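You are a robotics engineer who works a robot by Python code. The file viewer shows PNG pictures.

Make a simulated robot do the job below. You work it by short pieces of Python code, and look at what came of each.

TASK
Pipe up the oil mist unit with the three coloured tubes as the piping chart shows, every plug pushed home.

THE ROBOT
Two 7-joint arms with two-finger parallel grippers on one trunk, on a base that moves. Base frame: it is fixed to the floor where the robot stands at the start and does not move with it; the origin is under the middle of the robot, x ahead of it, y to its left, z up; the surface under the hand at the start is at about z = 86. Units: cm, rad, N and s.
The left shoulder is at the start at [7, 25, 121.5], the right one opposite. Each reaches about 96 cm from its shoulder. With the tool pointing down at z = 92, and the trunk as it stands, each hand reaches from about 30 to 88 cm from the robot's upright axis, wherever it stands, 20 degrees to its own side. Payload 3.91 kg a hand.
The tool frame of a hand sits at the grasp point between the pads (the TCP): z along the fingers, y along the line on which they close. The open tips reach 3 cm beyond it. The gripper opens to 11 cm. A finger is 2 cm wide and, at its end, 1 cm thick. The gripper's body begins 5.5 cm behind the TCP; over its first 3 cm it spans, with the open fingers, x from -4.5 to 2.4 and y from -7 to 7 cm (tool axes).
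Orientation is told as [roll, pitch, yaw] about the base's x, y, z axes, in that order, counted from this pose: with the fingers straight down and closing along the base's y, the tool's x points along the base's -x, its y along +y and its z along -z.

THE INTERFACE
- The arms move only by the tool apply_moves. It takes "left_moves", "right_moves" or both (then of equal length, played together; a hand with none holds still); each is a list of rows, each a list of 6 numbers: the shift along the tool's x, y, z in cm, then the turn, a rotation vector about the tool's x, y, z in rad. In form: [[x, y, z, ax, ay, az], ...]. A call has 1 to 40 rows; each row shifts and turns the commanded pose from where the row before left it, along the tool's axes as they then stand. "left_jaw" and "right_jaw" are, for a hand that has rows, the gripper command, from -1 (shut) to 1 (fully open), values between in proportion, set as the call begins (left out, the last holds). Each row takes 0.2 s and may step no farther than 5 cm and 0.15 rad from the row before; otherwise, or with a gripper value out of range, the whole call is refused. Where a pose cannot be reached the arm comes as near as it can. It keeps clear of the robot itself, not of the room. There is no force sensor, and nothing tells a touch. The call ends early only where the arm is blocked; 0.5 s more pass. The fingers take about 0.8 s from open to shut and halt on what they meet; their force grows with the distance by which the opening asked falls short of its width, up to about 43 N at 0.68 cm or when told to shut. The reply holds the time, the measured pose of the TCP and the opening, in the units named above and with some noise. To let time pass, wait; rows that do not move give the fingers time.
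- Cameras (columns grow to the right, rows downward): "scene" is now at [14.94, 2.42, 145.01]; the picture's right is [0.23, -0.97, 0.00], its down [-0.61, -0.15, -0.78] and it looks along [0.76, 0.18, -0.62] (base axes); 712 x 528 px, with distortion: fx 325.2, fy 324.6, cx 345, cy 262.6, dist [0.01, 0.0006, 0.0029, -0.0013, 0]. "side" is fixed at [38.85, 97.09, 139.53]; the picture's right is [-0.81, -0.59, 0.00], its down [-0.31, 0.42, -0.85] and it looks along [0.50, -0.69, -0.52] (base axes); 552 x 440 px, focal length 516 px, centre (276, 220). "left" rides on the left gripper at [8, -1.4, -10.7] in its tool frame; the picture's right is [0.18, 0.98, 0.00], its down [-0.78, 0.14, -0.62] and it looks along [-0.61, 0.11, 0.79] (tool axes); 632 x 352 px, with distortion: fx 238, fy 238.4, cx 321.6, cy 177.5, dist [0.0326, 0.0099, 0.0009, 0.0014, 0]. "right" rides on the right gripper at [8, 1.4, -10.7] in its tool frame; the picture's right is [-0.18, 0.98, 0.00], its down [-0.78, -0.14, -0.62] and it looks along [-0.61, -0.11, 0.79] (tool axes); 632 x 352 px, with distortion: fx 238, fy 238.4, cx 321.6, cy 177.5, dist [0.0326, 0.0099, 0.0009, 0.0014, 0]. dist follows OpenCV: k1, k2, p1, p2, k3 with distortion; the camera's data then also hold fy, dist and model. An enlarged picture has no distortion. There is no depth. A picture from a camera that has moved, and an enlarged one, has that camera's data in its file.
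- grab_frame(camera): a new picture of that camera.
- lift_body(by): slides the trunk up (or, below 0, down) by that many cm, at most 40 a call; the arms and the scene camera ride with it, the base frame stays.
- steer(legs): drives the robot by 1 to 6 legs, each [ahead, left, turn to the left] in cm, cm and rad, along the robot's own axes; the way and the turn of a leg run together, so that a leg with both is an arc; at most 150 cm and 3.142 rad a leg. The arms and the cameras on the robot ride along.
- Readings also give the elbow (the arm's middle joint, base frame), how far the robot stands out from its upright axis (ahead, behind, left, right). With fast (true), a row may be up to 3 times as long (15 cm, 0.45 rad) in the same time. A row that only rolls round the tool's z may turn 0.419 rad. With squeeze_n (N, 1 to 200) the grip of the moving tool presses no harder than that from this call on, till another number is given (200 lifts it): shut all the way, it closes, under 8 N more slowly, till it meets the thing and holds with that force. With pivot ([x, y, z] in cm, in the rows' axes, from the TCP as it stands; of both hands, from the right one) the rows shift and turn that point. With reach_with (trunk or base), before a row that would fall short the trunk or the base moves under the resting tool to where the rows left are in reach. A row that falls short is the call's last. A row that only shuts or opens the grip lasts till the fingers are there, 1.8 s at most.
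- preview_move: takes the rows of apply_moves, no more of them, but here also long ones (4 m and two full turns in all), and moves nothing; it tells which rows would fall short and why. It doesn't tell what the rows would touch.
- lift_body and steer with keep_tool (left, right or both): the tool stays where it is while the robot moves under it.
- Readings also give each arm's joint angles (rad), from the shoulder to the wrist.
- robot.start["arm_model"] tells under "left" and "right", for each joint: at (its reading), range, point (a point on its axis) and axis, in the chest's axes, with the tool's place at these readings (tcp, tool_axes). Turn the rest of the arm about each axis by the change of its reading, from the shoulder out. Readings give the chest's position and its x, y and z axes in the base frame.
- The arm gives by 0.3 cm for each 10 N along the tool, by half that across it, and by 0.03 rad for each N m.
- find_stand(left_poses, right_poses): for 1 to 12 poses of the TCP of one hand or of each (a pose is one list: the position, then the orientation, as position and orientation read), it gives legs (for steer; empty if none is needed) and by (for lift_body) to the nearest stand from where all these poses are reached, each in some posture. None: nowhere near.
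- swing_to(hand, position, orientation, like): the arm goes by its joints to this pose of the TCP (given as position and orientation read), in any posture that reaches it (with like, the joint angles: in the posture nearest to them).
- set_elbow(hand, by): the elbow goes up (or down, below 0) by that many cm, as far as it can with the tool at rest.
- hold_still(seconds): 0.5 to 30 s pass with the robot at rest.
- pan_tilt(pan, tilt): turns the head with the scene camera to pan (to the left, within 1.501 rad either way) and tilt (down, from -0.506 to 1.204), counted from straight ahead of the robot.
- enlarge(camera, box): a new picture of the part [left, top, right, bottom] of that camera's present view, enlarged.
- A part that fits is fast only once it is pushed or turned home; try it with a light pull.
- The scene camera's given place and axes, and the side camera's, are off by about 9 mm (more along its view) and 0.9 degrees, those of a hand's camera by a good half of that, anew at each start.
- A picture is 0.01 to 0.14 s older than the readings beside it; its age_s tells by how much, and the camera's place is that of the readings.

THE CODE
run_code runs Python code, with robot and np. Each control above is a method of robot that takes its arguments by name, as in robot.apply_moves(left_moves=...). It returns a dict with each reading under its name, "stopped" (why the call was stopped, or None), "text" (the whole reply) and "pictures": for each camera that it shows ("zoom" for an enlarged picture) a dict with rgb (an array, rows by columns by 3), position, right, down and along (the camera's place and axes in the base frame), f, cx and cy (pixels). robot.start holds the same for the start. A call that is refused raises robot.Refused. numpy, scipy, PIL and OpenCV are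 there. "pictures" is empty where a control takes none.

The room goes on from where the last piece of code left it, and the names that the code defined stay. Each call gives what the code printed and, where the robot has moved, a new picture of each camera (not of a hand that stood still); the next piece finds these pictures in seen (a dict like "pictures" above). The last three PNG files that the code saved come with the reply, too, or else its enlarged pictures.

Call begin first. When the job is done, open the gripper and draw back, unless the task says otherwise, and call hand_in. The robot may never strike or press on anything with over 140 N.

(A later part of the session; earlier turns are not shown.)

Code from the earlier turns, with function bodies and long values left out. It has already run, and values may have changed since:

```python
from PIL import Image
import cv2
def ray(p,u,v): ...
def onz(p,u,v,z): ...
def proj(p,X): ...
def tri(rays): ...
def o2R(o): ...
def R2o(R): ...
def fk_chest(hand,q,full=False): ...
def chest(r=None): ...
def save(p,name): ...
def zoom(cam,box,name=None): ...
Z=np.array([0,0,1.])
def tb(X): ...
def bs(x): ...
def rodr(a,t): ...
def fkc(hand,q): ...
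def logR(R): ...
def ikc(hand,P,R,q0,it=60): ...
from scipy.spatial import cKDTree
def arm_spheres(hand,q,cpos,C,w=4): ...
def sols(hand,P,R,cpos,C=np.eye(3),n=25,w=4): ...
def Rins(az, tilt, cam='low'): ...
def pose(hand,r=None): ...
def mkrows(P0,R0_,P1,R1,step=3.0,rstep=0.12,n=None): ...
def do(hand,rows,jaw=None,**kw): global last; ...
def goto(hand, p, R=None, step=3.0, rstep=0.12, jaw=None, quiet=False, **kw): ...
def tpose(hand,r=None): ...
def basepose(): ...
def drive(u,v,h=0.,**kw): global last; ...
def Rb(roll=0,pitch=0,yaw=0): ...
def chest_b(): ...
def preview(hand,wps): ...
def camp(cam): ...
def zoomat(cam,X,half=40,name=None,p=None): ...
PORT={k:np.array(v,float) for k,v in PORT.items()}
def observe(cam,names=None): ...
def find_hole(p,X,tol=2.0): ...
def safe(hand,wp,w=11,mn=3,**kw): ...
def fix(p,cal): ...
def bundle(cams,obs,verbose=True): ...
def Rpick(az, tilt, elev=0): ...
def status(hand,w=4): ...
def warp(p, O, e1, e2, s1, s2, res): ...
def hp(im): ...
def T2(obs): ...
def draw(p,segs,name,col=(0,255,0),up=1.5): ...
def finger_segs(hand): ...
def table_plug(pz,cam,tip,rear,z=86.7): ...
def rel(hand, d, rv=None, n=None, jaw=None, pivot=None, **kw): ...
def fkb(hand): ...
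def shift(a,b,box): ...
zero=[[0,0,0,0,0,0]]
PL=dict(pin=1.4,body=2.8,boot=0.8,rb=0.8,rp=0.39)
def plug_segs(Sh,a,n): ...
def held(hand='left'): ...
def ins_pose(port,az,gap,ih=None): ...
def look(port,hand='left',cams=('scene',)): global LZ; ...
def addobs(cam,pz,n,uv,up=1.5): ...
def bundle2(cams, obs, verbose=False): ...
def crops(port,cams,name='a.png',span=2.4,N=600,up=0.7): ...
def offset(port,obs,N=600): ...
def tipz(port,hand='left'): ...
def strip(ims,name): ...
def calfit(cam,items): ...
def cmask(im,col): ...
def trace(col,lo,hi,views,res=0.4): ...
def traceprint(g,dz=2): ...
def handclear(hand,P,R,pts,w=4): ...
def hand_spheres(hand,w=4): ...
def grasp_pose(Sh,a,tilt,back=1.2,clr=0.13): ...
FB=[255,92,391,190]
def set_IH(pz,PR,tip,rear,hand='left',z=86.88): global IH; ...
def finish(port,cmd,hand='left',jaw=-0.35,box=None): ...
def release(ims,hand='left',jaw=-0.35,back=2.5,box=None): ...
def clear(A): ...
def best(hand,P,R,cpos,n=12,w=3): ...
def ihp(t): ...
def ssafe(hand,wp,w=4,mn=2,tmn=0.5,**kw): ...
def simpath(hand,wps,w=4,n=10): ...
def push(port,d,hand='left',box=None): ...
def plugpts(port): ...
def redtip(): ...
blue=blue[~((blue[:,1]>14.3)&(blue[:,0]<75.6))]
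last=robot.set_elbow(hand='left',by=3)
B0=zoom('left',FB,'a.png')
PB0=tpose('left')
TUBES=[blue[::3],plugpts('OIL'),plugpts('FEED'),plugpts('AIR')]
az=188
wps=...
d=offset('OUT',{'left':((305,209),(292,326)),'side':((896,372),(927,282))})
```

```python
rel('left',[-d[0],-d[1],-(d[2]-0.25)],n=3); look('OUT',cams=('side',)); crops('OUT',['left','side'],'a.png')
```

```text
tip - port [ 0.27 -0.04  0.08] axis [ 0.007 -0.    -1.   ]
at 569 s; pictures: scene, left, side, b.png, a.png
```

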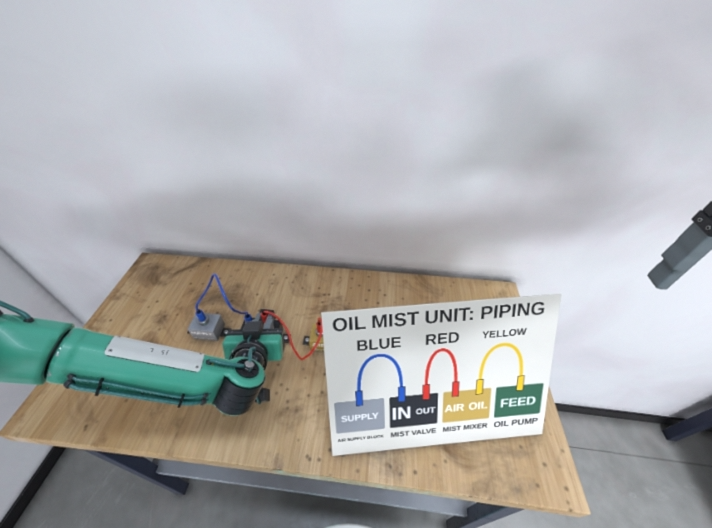

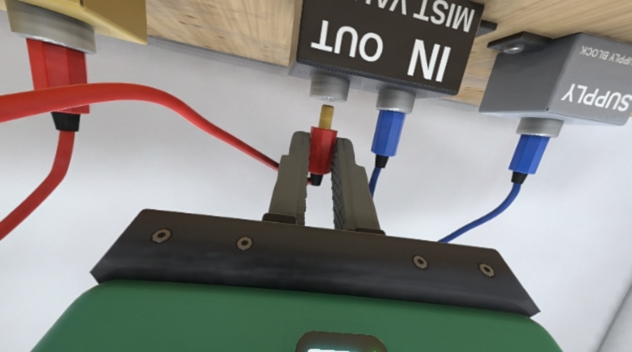

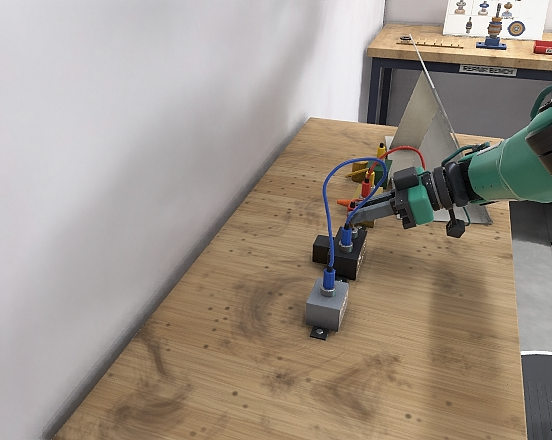

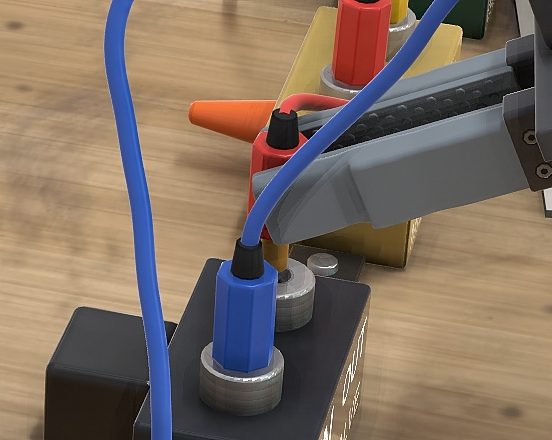

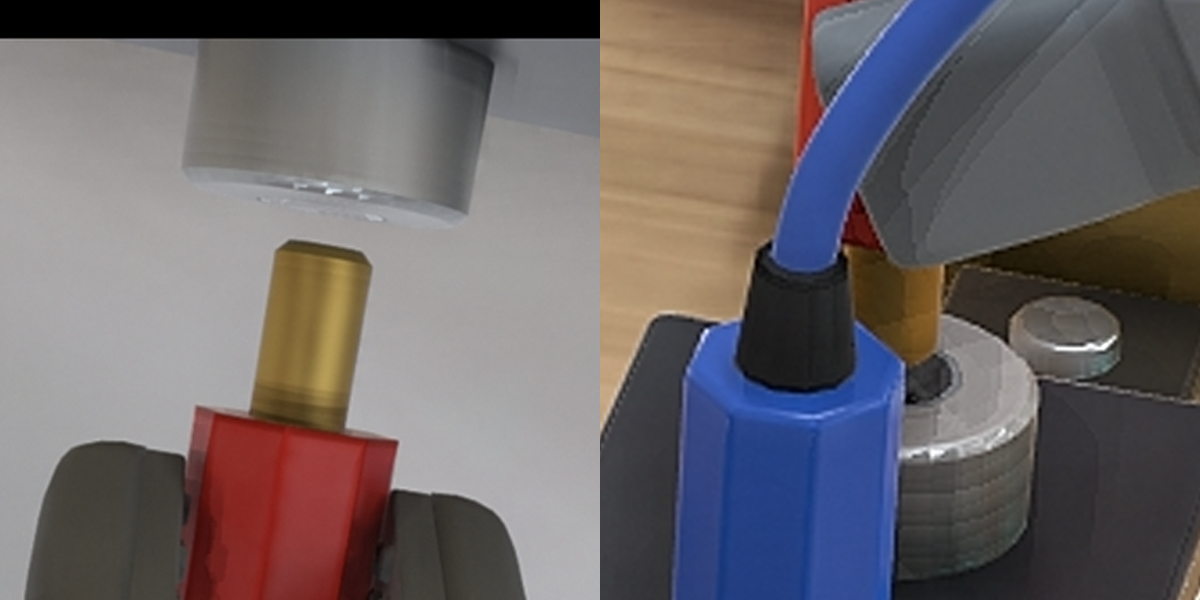

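```python
d=offset('OUT',{'left':((324,207),(324,248)),'side':((896,372),(893,341))})
push('OUT',d)
```

```text
tip - hole [0.03 0.06 0.31] [0.01, 0.01]
[ 0.31 -0.13 -0.49] 1.54
[ 0.23 -0.13 -0.99] 1.54
[ 0.18 -0.09 -1.17] 1.54
[ 0.26 -0.1  -1.46] 1.54
at 574 s; pictures: scene, left, side, a.png
```

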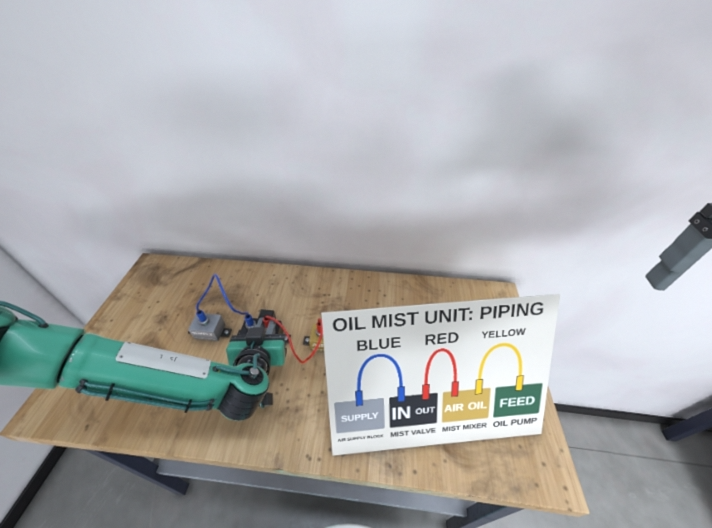

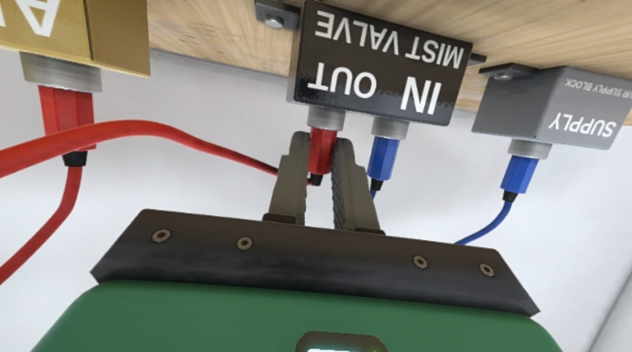

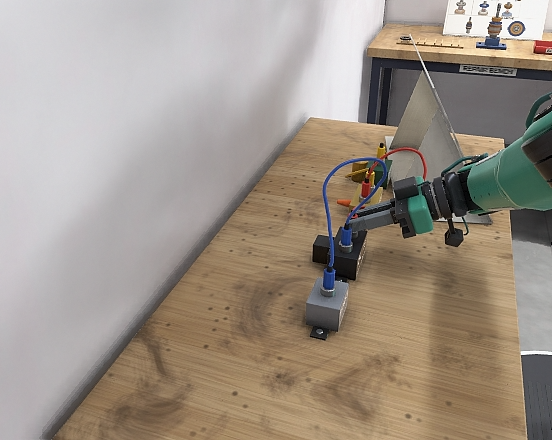

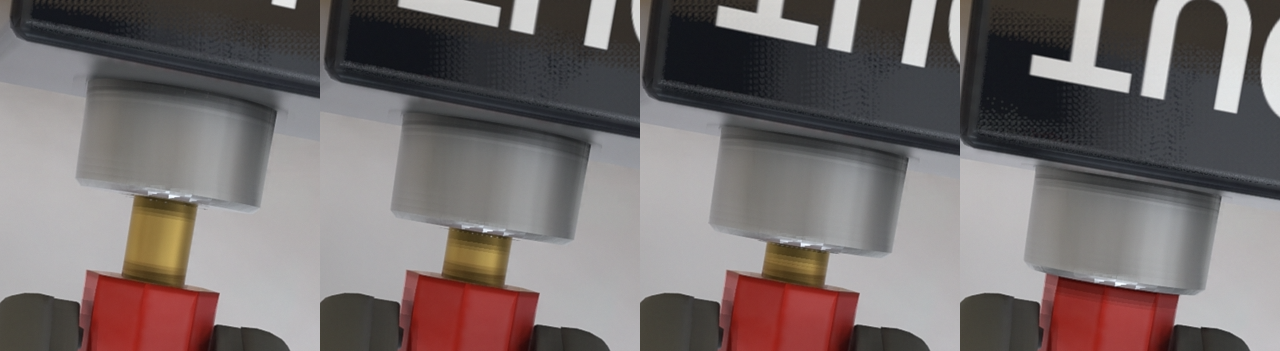

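```python
ims=finish('OUT',-1.9); strip(ims,'a.png')
```

```text
-2.2 [ 0.26 -0.09 -1.47] 1.54
-1.15 [ 0.25 -0.09 -1.46] 1.54
-1.45 [ 0.25 -0.1  -1.46] 1.54
at 577 s; pictures: scene, side, a.png
```

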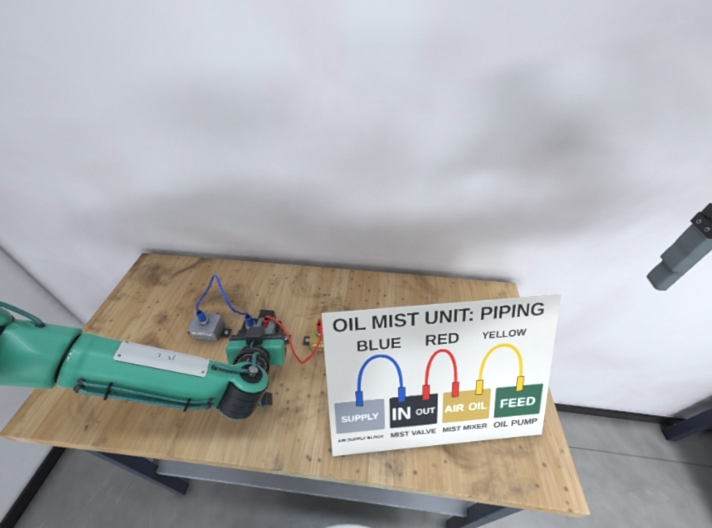

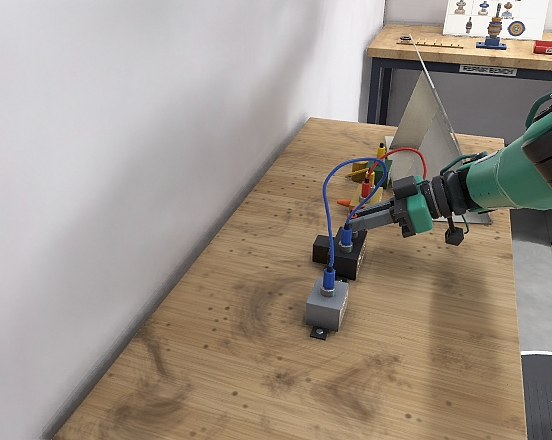

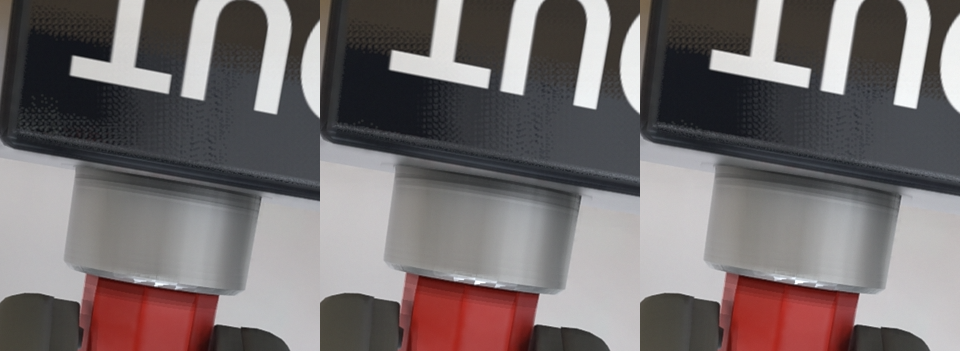

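```python
h=release(ims,jaw=-0.52,back=2.5); print(h,tpose('left')[0],last['left_width'])
```

```text
[-0.989 -0.149  0.   ] [72.859  6.567 94.24 ] 2.65
at 579 s; pictures: scene, left, side, a.png
```

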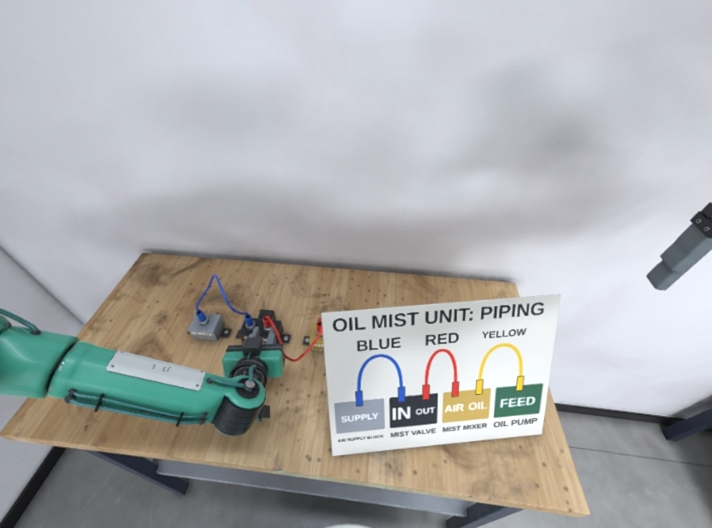

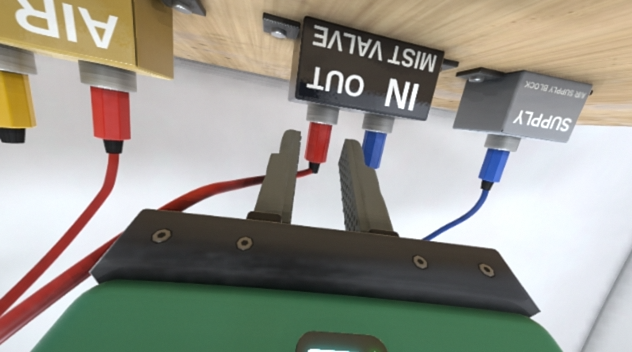

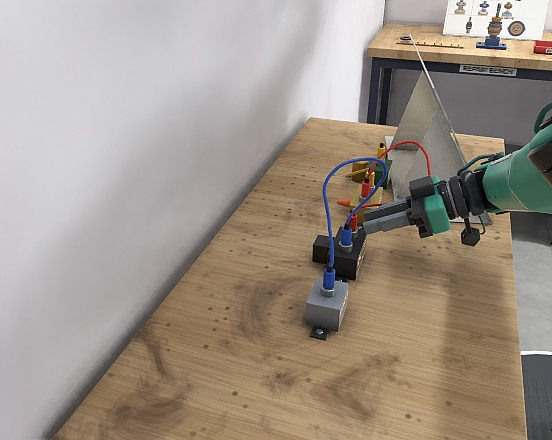

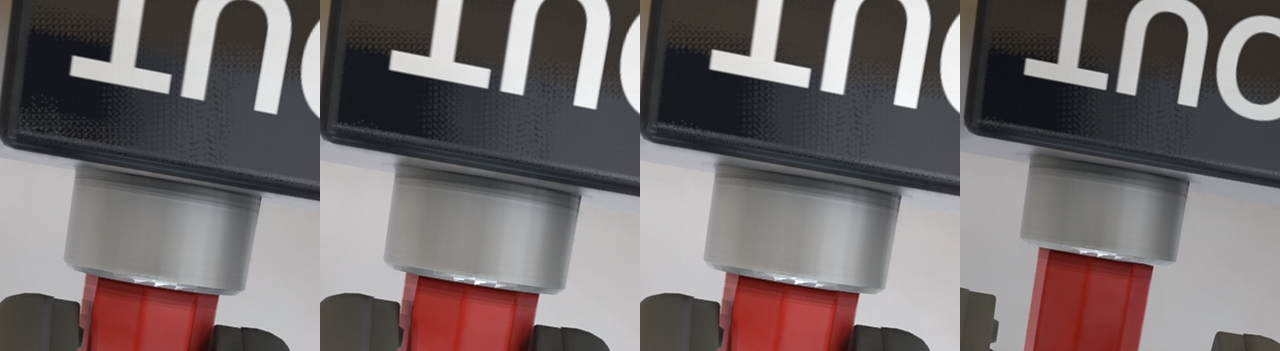

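```python
rel('left',h*7+np.array([0,1.0,1.5]),n=8); print(tpose('left')[0]); zoom('side',[300,120,500,280],'a.png');
```

```text
[66.028  6.532 95.79 ]
at 581 s; pictures: scene, left, side, a.png
```

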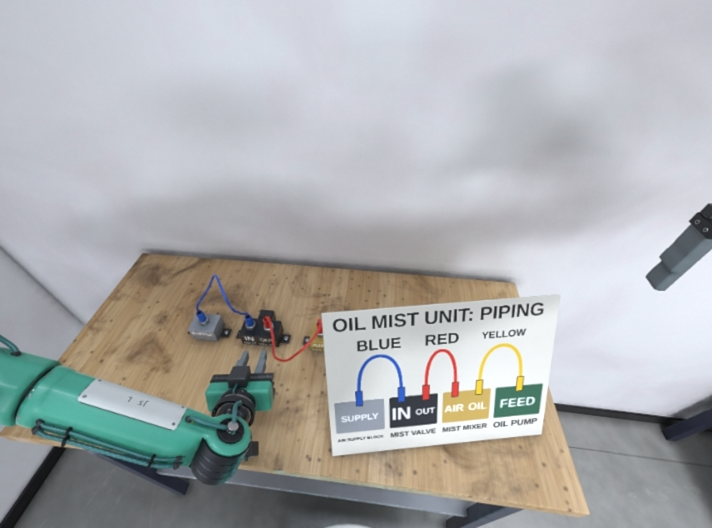

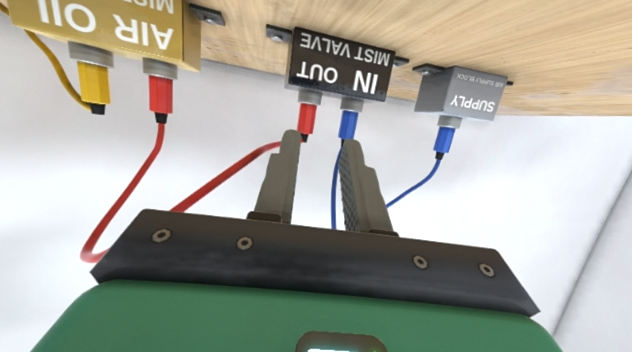

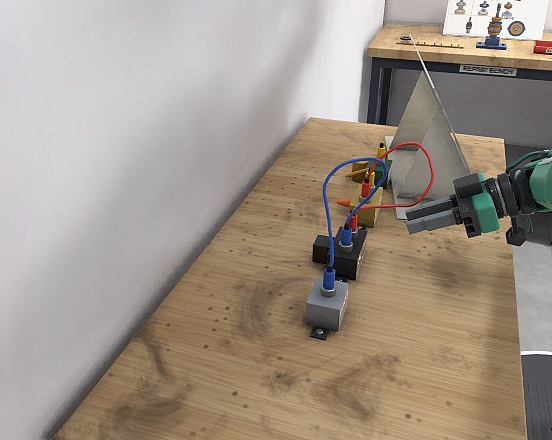

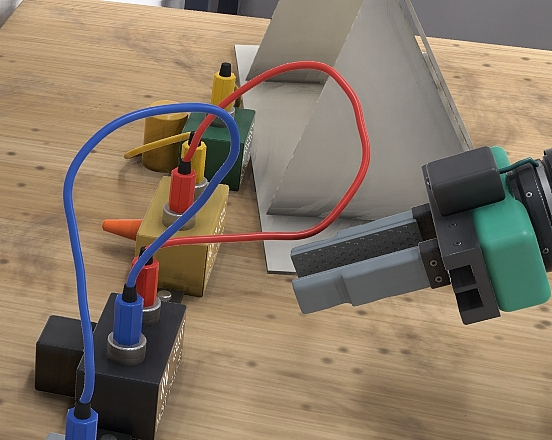

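```python
ims=[zoomat('left',PORT[k]+Z*0.8,30)['rgb'] for k in ('OIL','AIR','OUT','IN','SUPPLY')]
strip(ims,'b.png')
status('left')
```

```text
left clear chart/wall/bench [ 9.2 33.7  4.3  7.4] elbow [ 49.7  36.5 121. ] chest [ 21.1 -18.3 136.1] q [ 1.02  0.88 -2.09  2.19 -0.47 -1.57  2.05]
at 581 s; pictures: b.png
```

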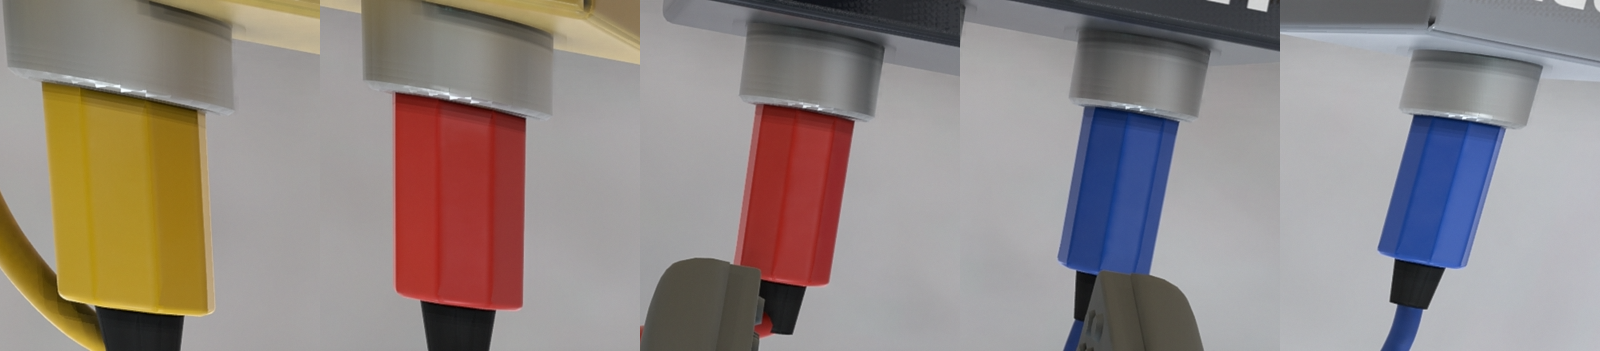

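```python
P,R=tpose('left')
ok=ssafe('left',(np.array([62,14,99.]),R),step=2)
ok=ok and ssafe('left',(np.array([60,20,116.]),R),step=3)
print(ok); status('left')
zoom('side',[335,130,425,202],'a.png'); zoom('side',[290,130,470,340],'b.png');
```

```text
sim ok True clear chart/wall/bench/tubes [10.2 33.8  4.4  7.5] q [ 1.06  1.15 -2.17  2.32 -0.59 -1.44  2.07]
  preview: every row is in reach
left at [62.04 13.97 98.9 ] err [ 0.04 -0.03 -0.1 ] rot err [ 0.001 -0.001 -0.001] w 2.65 q [ 1.01  1.17 -2.12  2.33 -0.6  -1.44  2.05]
  sim ok False clear chart/wall/bench/tubes [18.3 36.4  8.9  8.4] q [ 1.24  1.68 -1.92  2.51 -0.35 -0.94  1.81]
   skipped
False
left clear chart/wall/bench [17.6 37.7  7.5  9.2] elbow [ 41.2  43.  126. ] chest [ 21.1 -18.3 136.1] q [ 1.01  1.17 -2.12  2.33 -0.6  -1.44  2.05]
at 583 s; pictures: scene, left, side, a.png, b.png
```

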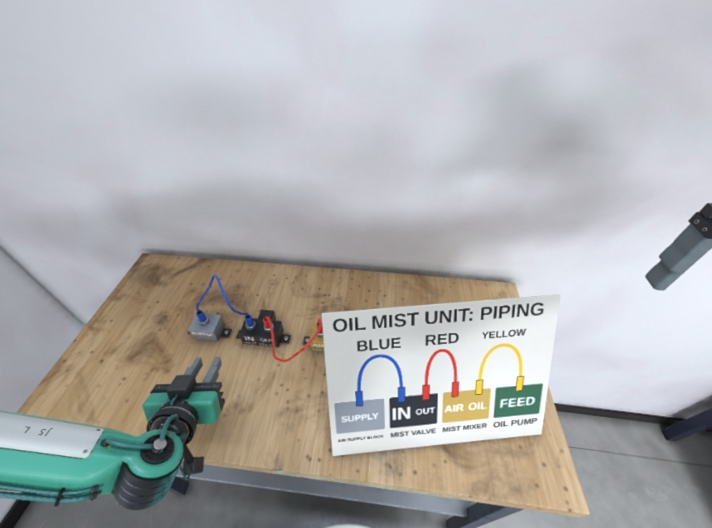

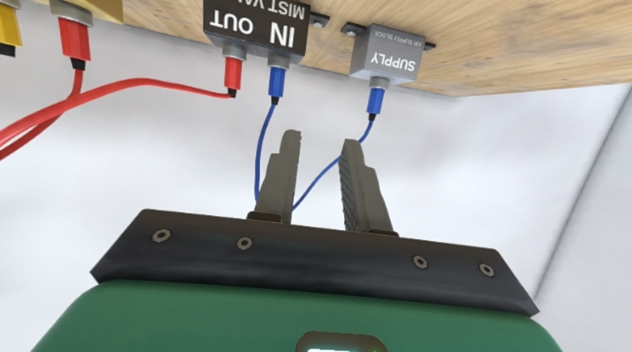

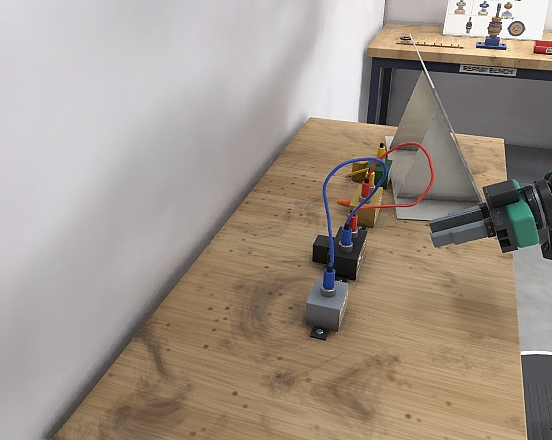

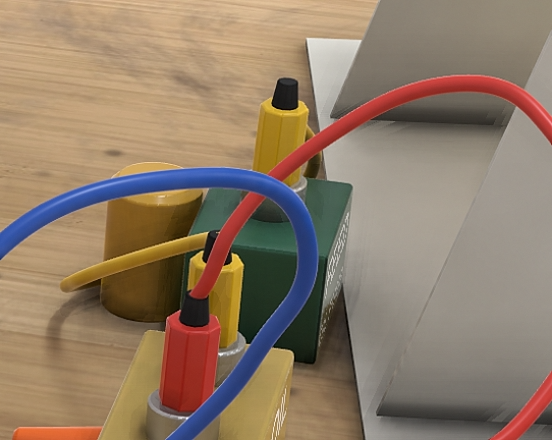

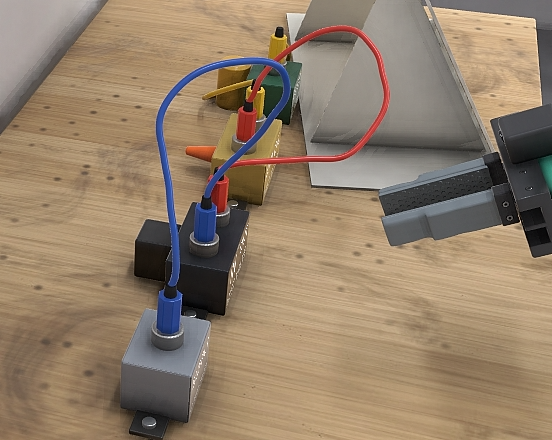

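```python
P,R=tpose('left')
for tgt in ([63,26,112.],[64,30,114.],[62,20,108.]):
    print(tgt)
    if ssafe('left',(np.array(tgt),R),step=3): break
do('left',zero*5,jaw=1); status('left'); status('right'); print(tpose('right'))
r=robot.grab_frame(camera='right'); Image.fromarray(r['pictures']['right']['rgb']).save('a.png')
```

```text
[63, 26, 112.0]
  sim ok True clear chart/wall/bench/tubes [18.7 36.4  8.5  8.4] q [ 1.27  1.74 -1.96  2.45 -0.35 -0.87  1.82]
  preview: every row is in reach
left at [ 62.97  25.98 112.08] err [-0.03 -0.02  0.08] rot err [0.001 0.    0.002] w 2.65 q [ 1.26  1.75 -1.94  2.47 -0.34 -0.87  1.81]
left clear chart/wall/bench [29.7 36.9 20.4 13.4] elbow [ 22.1  46.4 137. ] chest [ 21.  -18.2 135.9] q [ 1.25  1.75 -1.94  2.46 -0.35 -0.87  1.82]
right clear chart/wall/bench [23.2 33.4 42.9 46.8] elbow [ 42.2 -80.1 140.8] chest [ 21.  -18.2 135.9] q [ 1.87  1.24 -1.39  2.15 -1.22  1.9  -2.16]
(array([ 63.547, -52.157, 134.2  ]), array([[-1.   , -0.008,  0.   ],
       [-0.008,  1.   , -0.001],
       [ 0.   , -0.001, -1.   ]]))
at 586 s; pictures: scene, left, side, a.png
```

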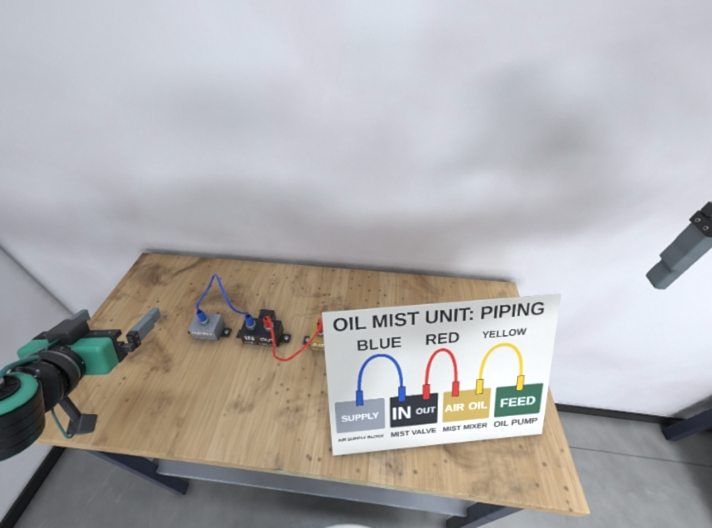

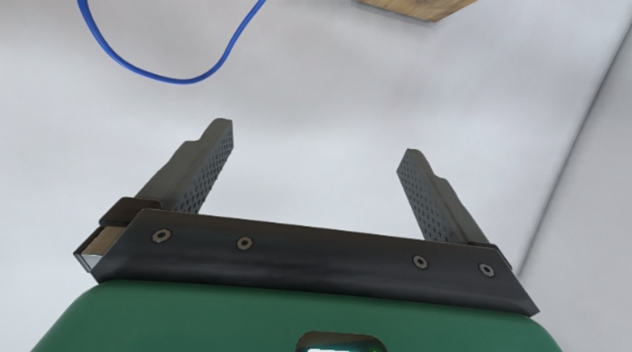

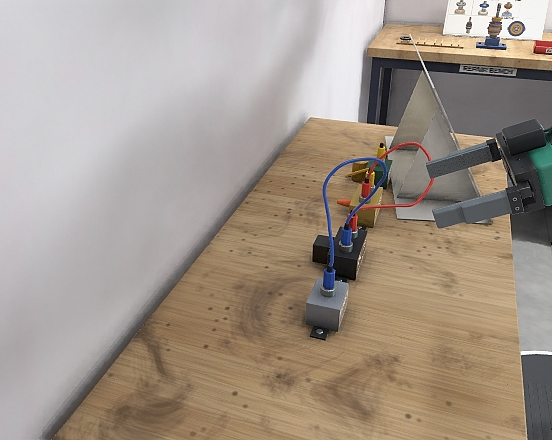

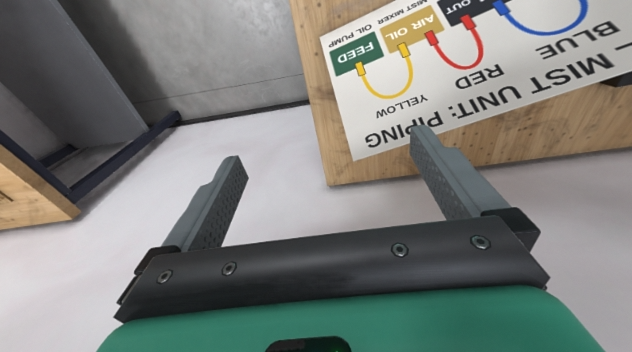

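```python
robot.hold_still(seconds=3)
print(PL)
ims=[]
for k in ('SUPPLY','IN','OUT','AIR','OIL','FEED'):
    p=fix(zoomat('side',PORT[k]+Z*2,18),'side'); im=p['rgb'].copy()
    for hh in (0,3.2,4.2):
        uv=proj(p,bs(PORT[k]+Z*hh)); cv2.drawMarker(im,(int(uv[0]),int(uv[1])),(0,255,0),cv2.MARKER_CROSS,14,1)
    H,W=im.shape[:2]; ims.append(im[:,W//2-130:W//2+130])
Image.fromarray(np.hstack(ims)).save('a.png')
a=robot.start['pictures']['side']['rgb']; b=robot.grab_frame(camera='side')['pictures']['side']['rgb']
Image.fromarray(np.hstack([a[20:350,280:552],b[20:350,280:552]])).resize((1360,825),Image.BICUBIC).save('b.png')
```

```text
{'pin': 1.4, 'body': 2.8, 'boot': 0.8, 'rb': 0.8, 'rp': 0.39}
at 589 s; pictures: scene, side, a.png, b.png
```

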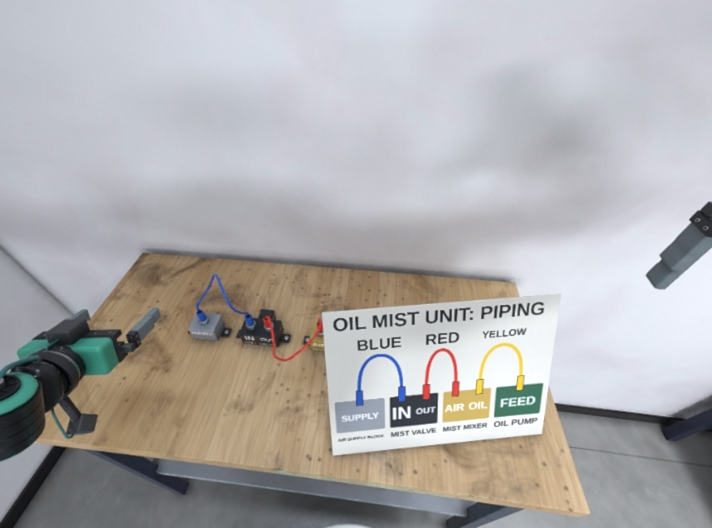

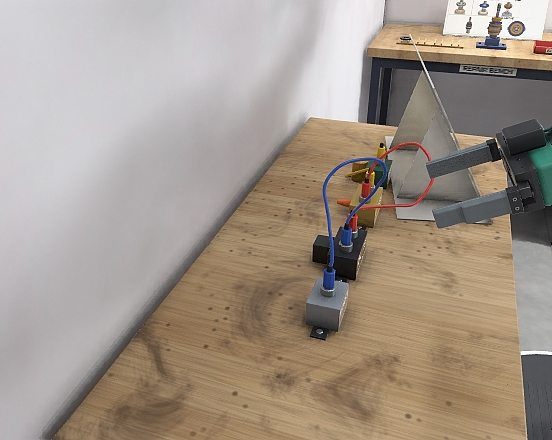

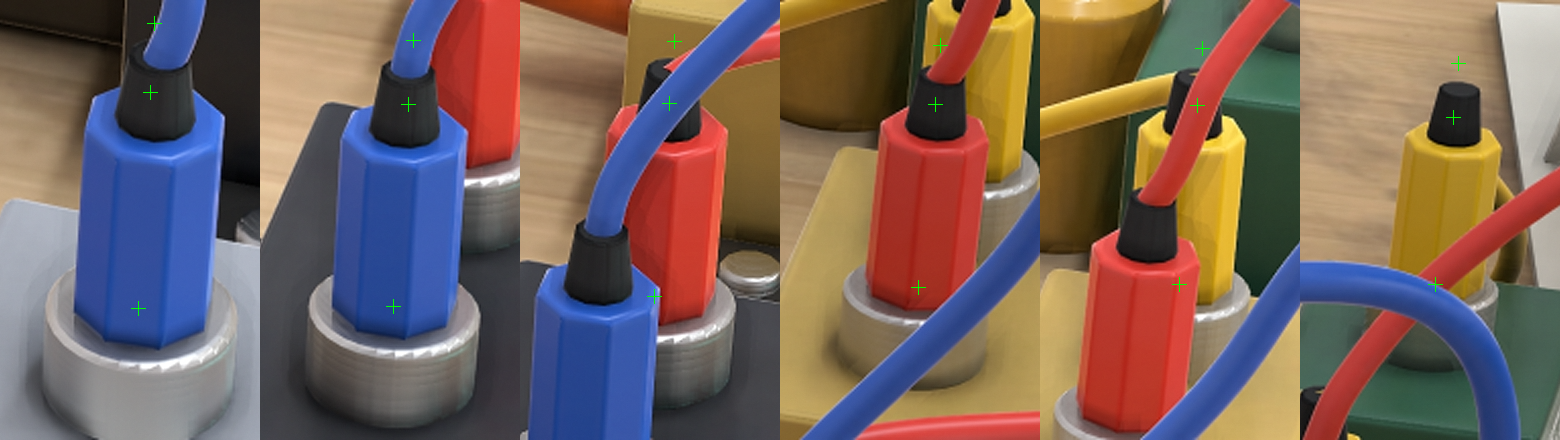

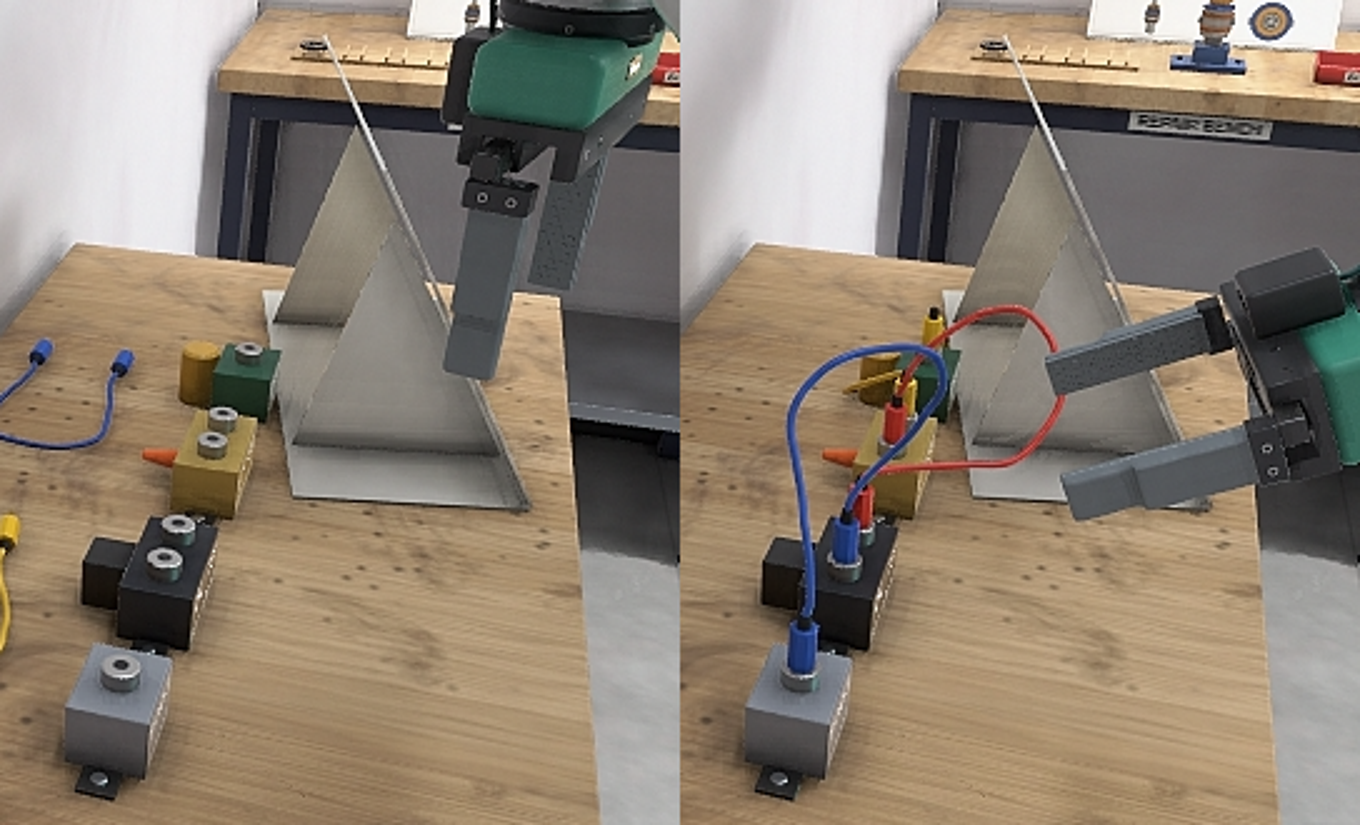

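Request:
hand_in()

```text
Handed in.
```

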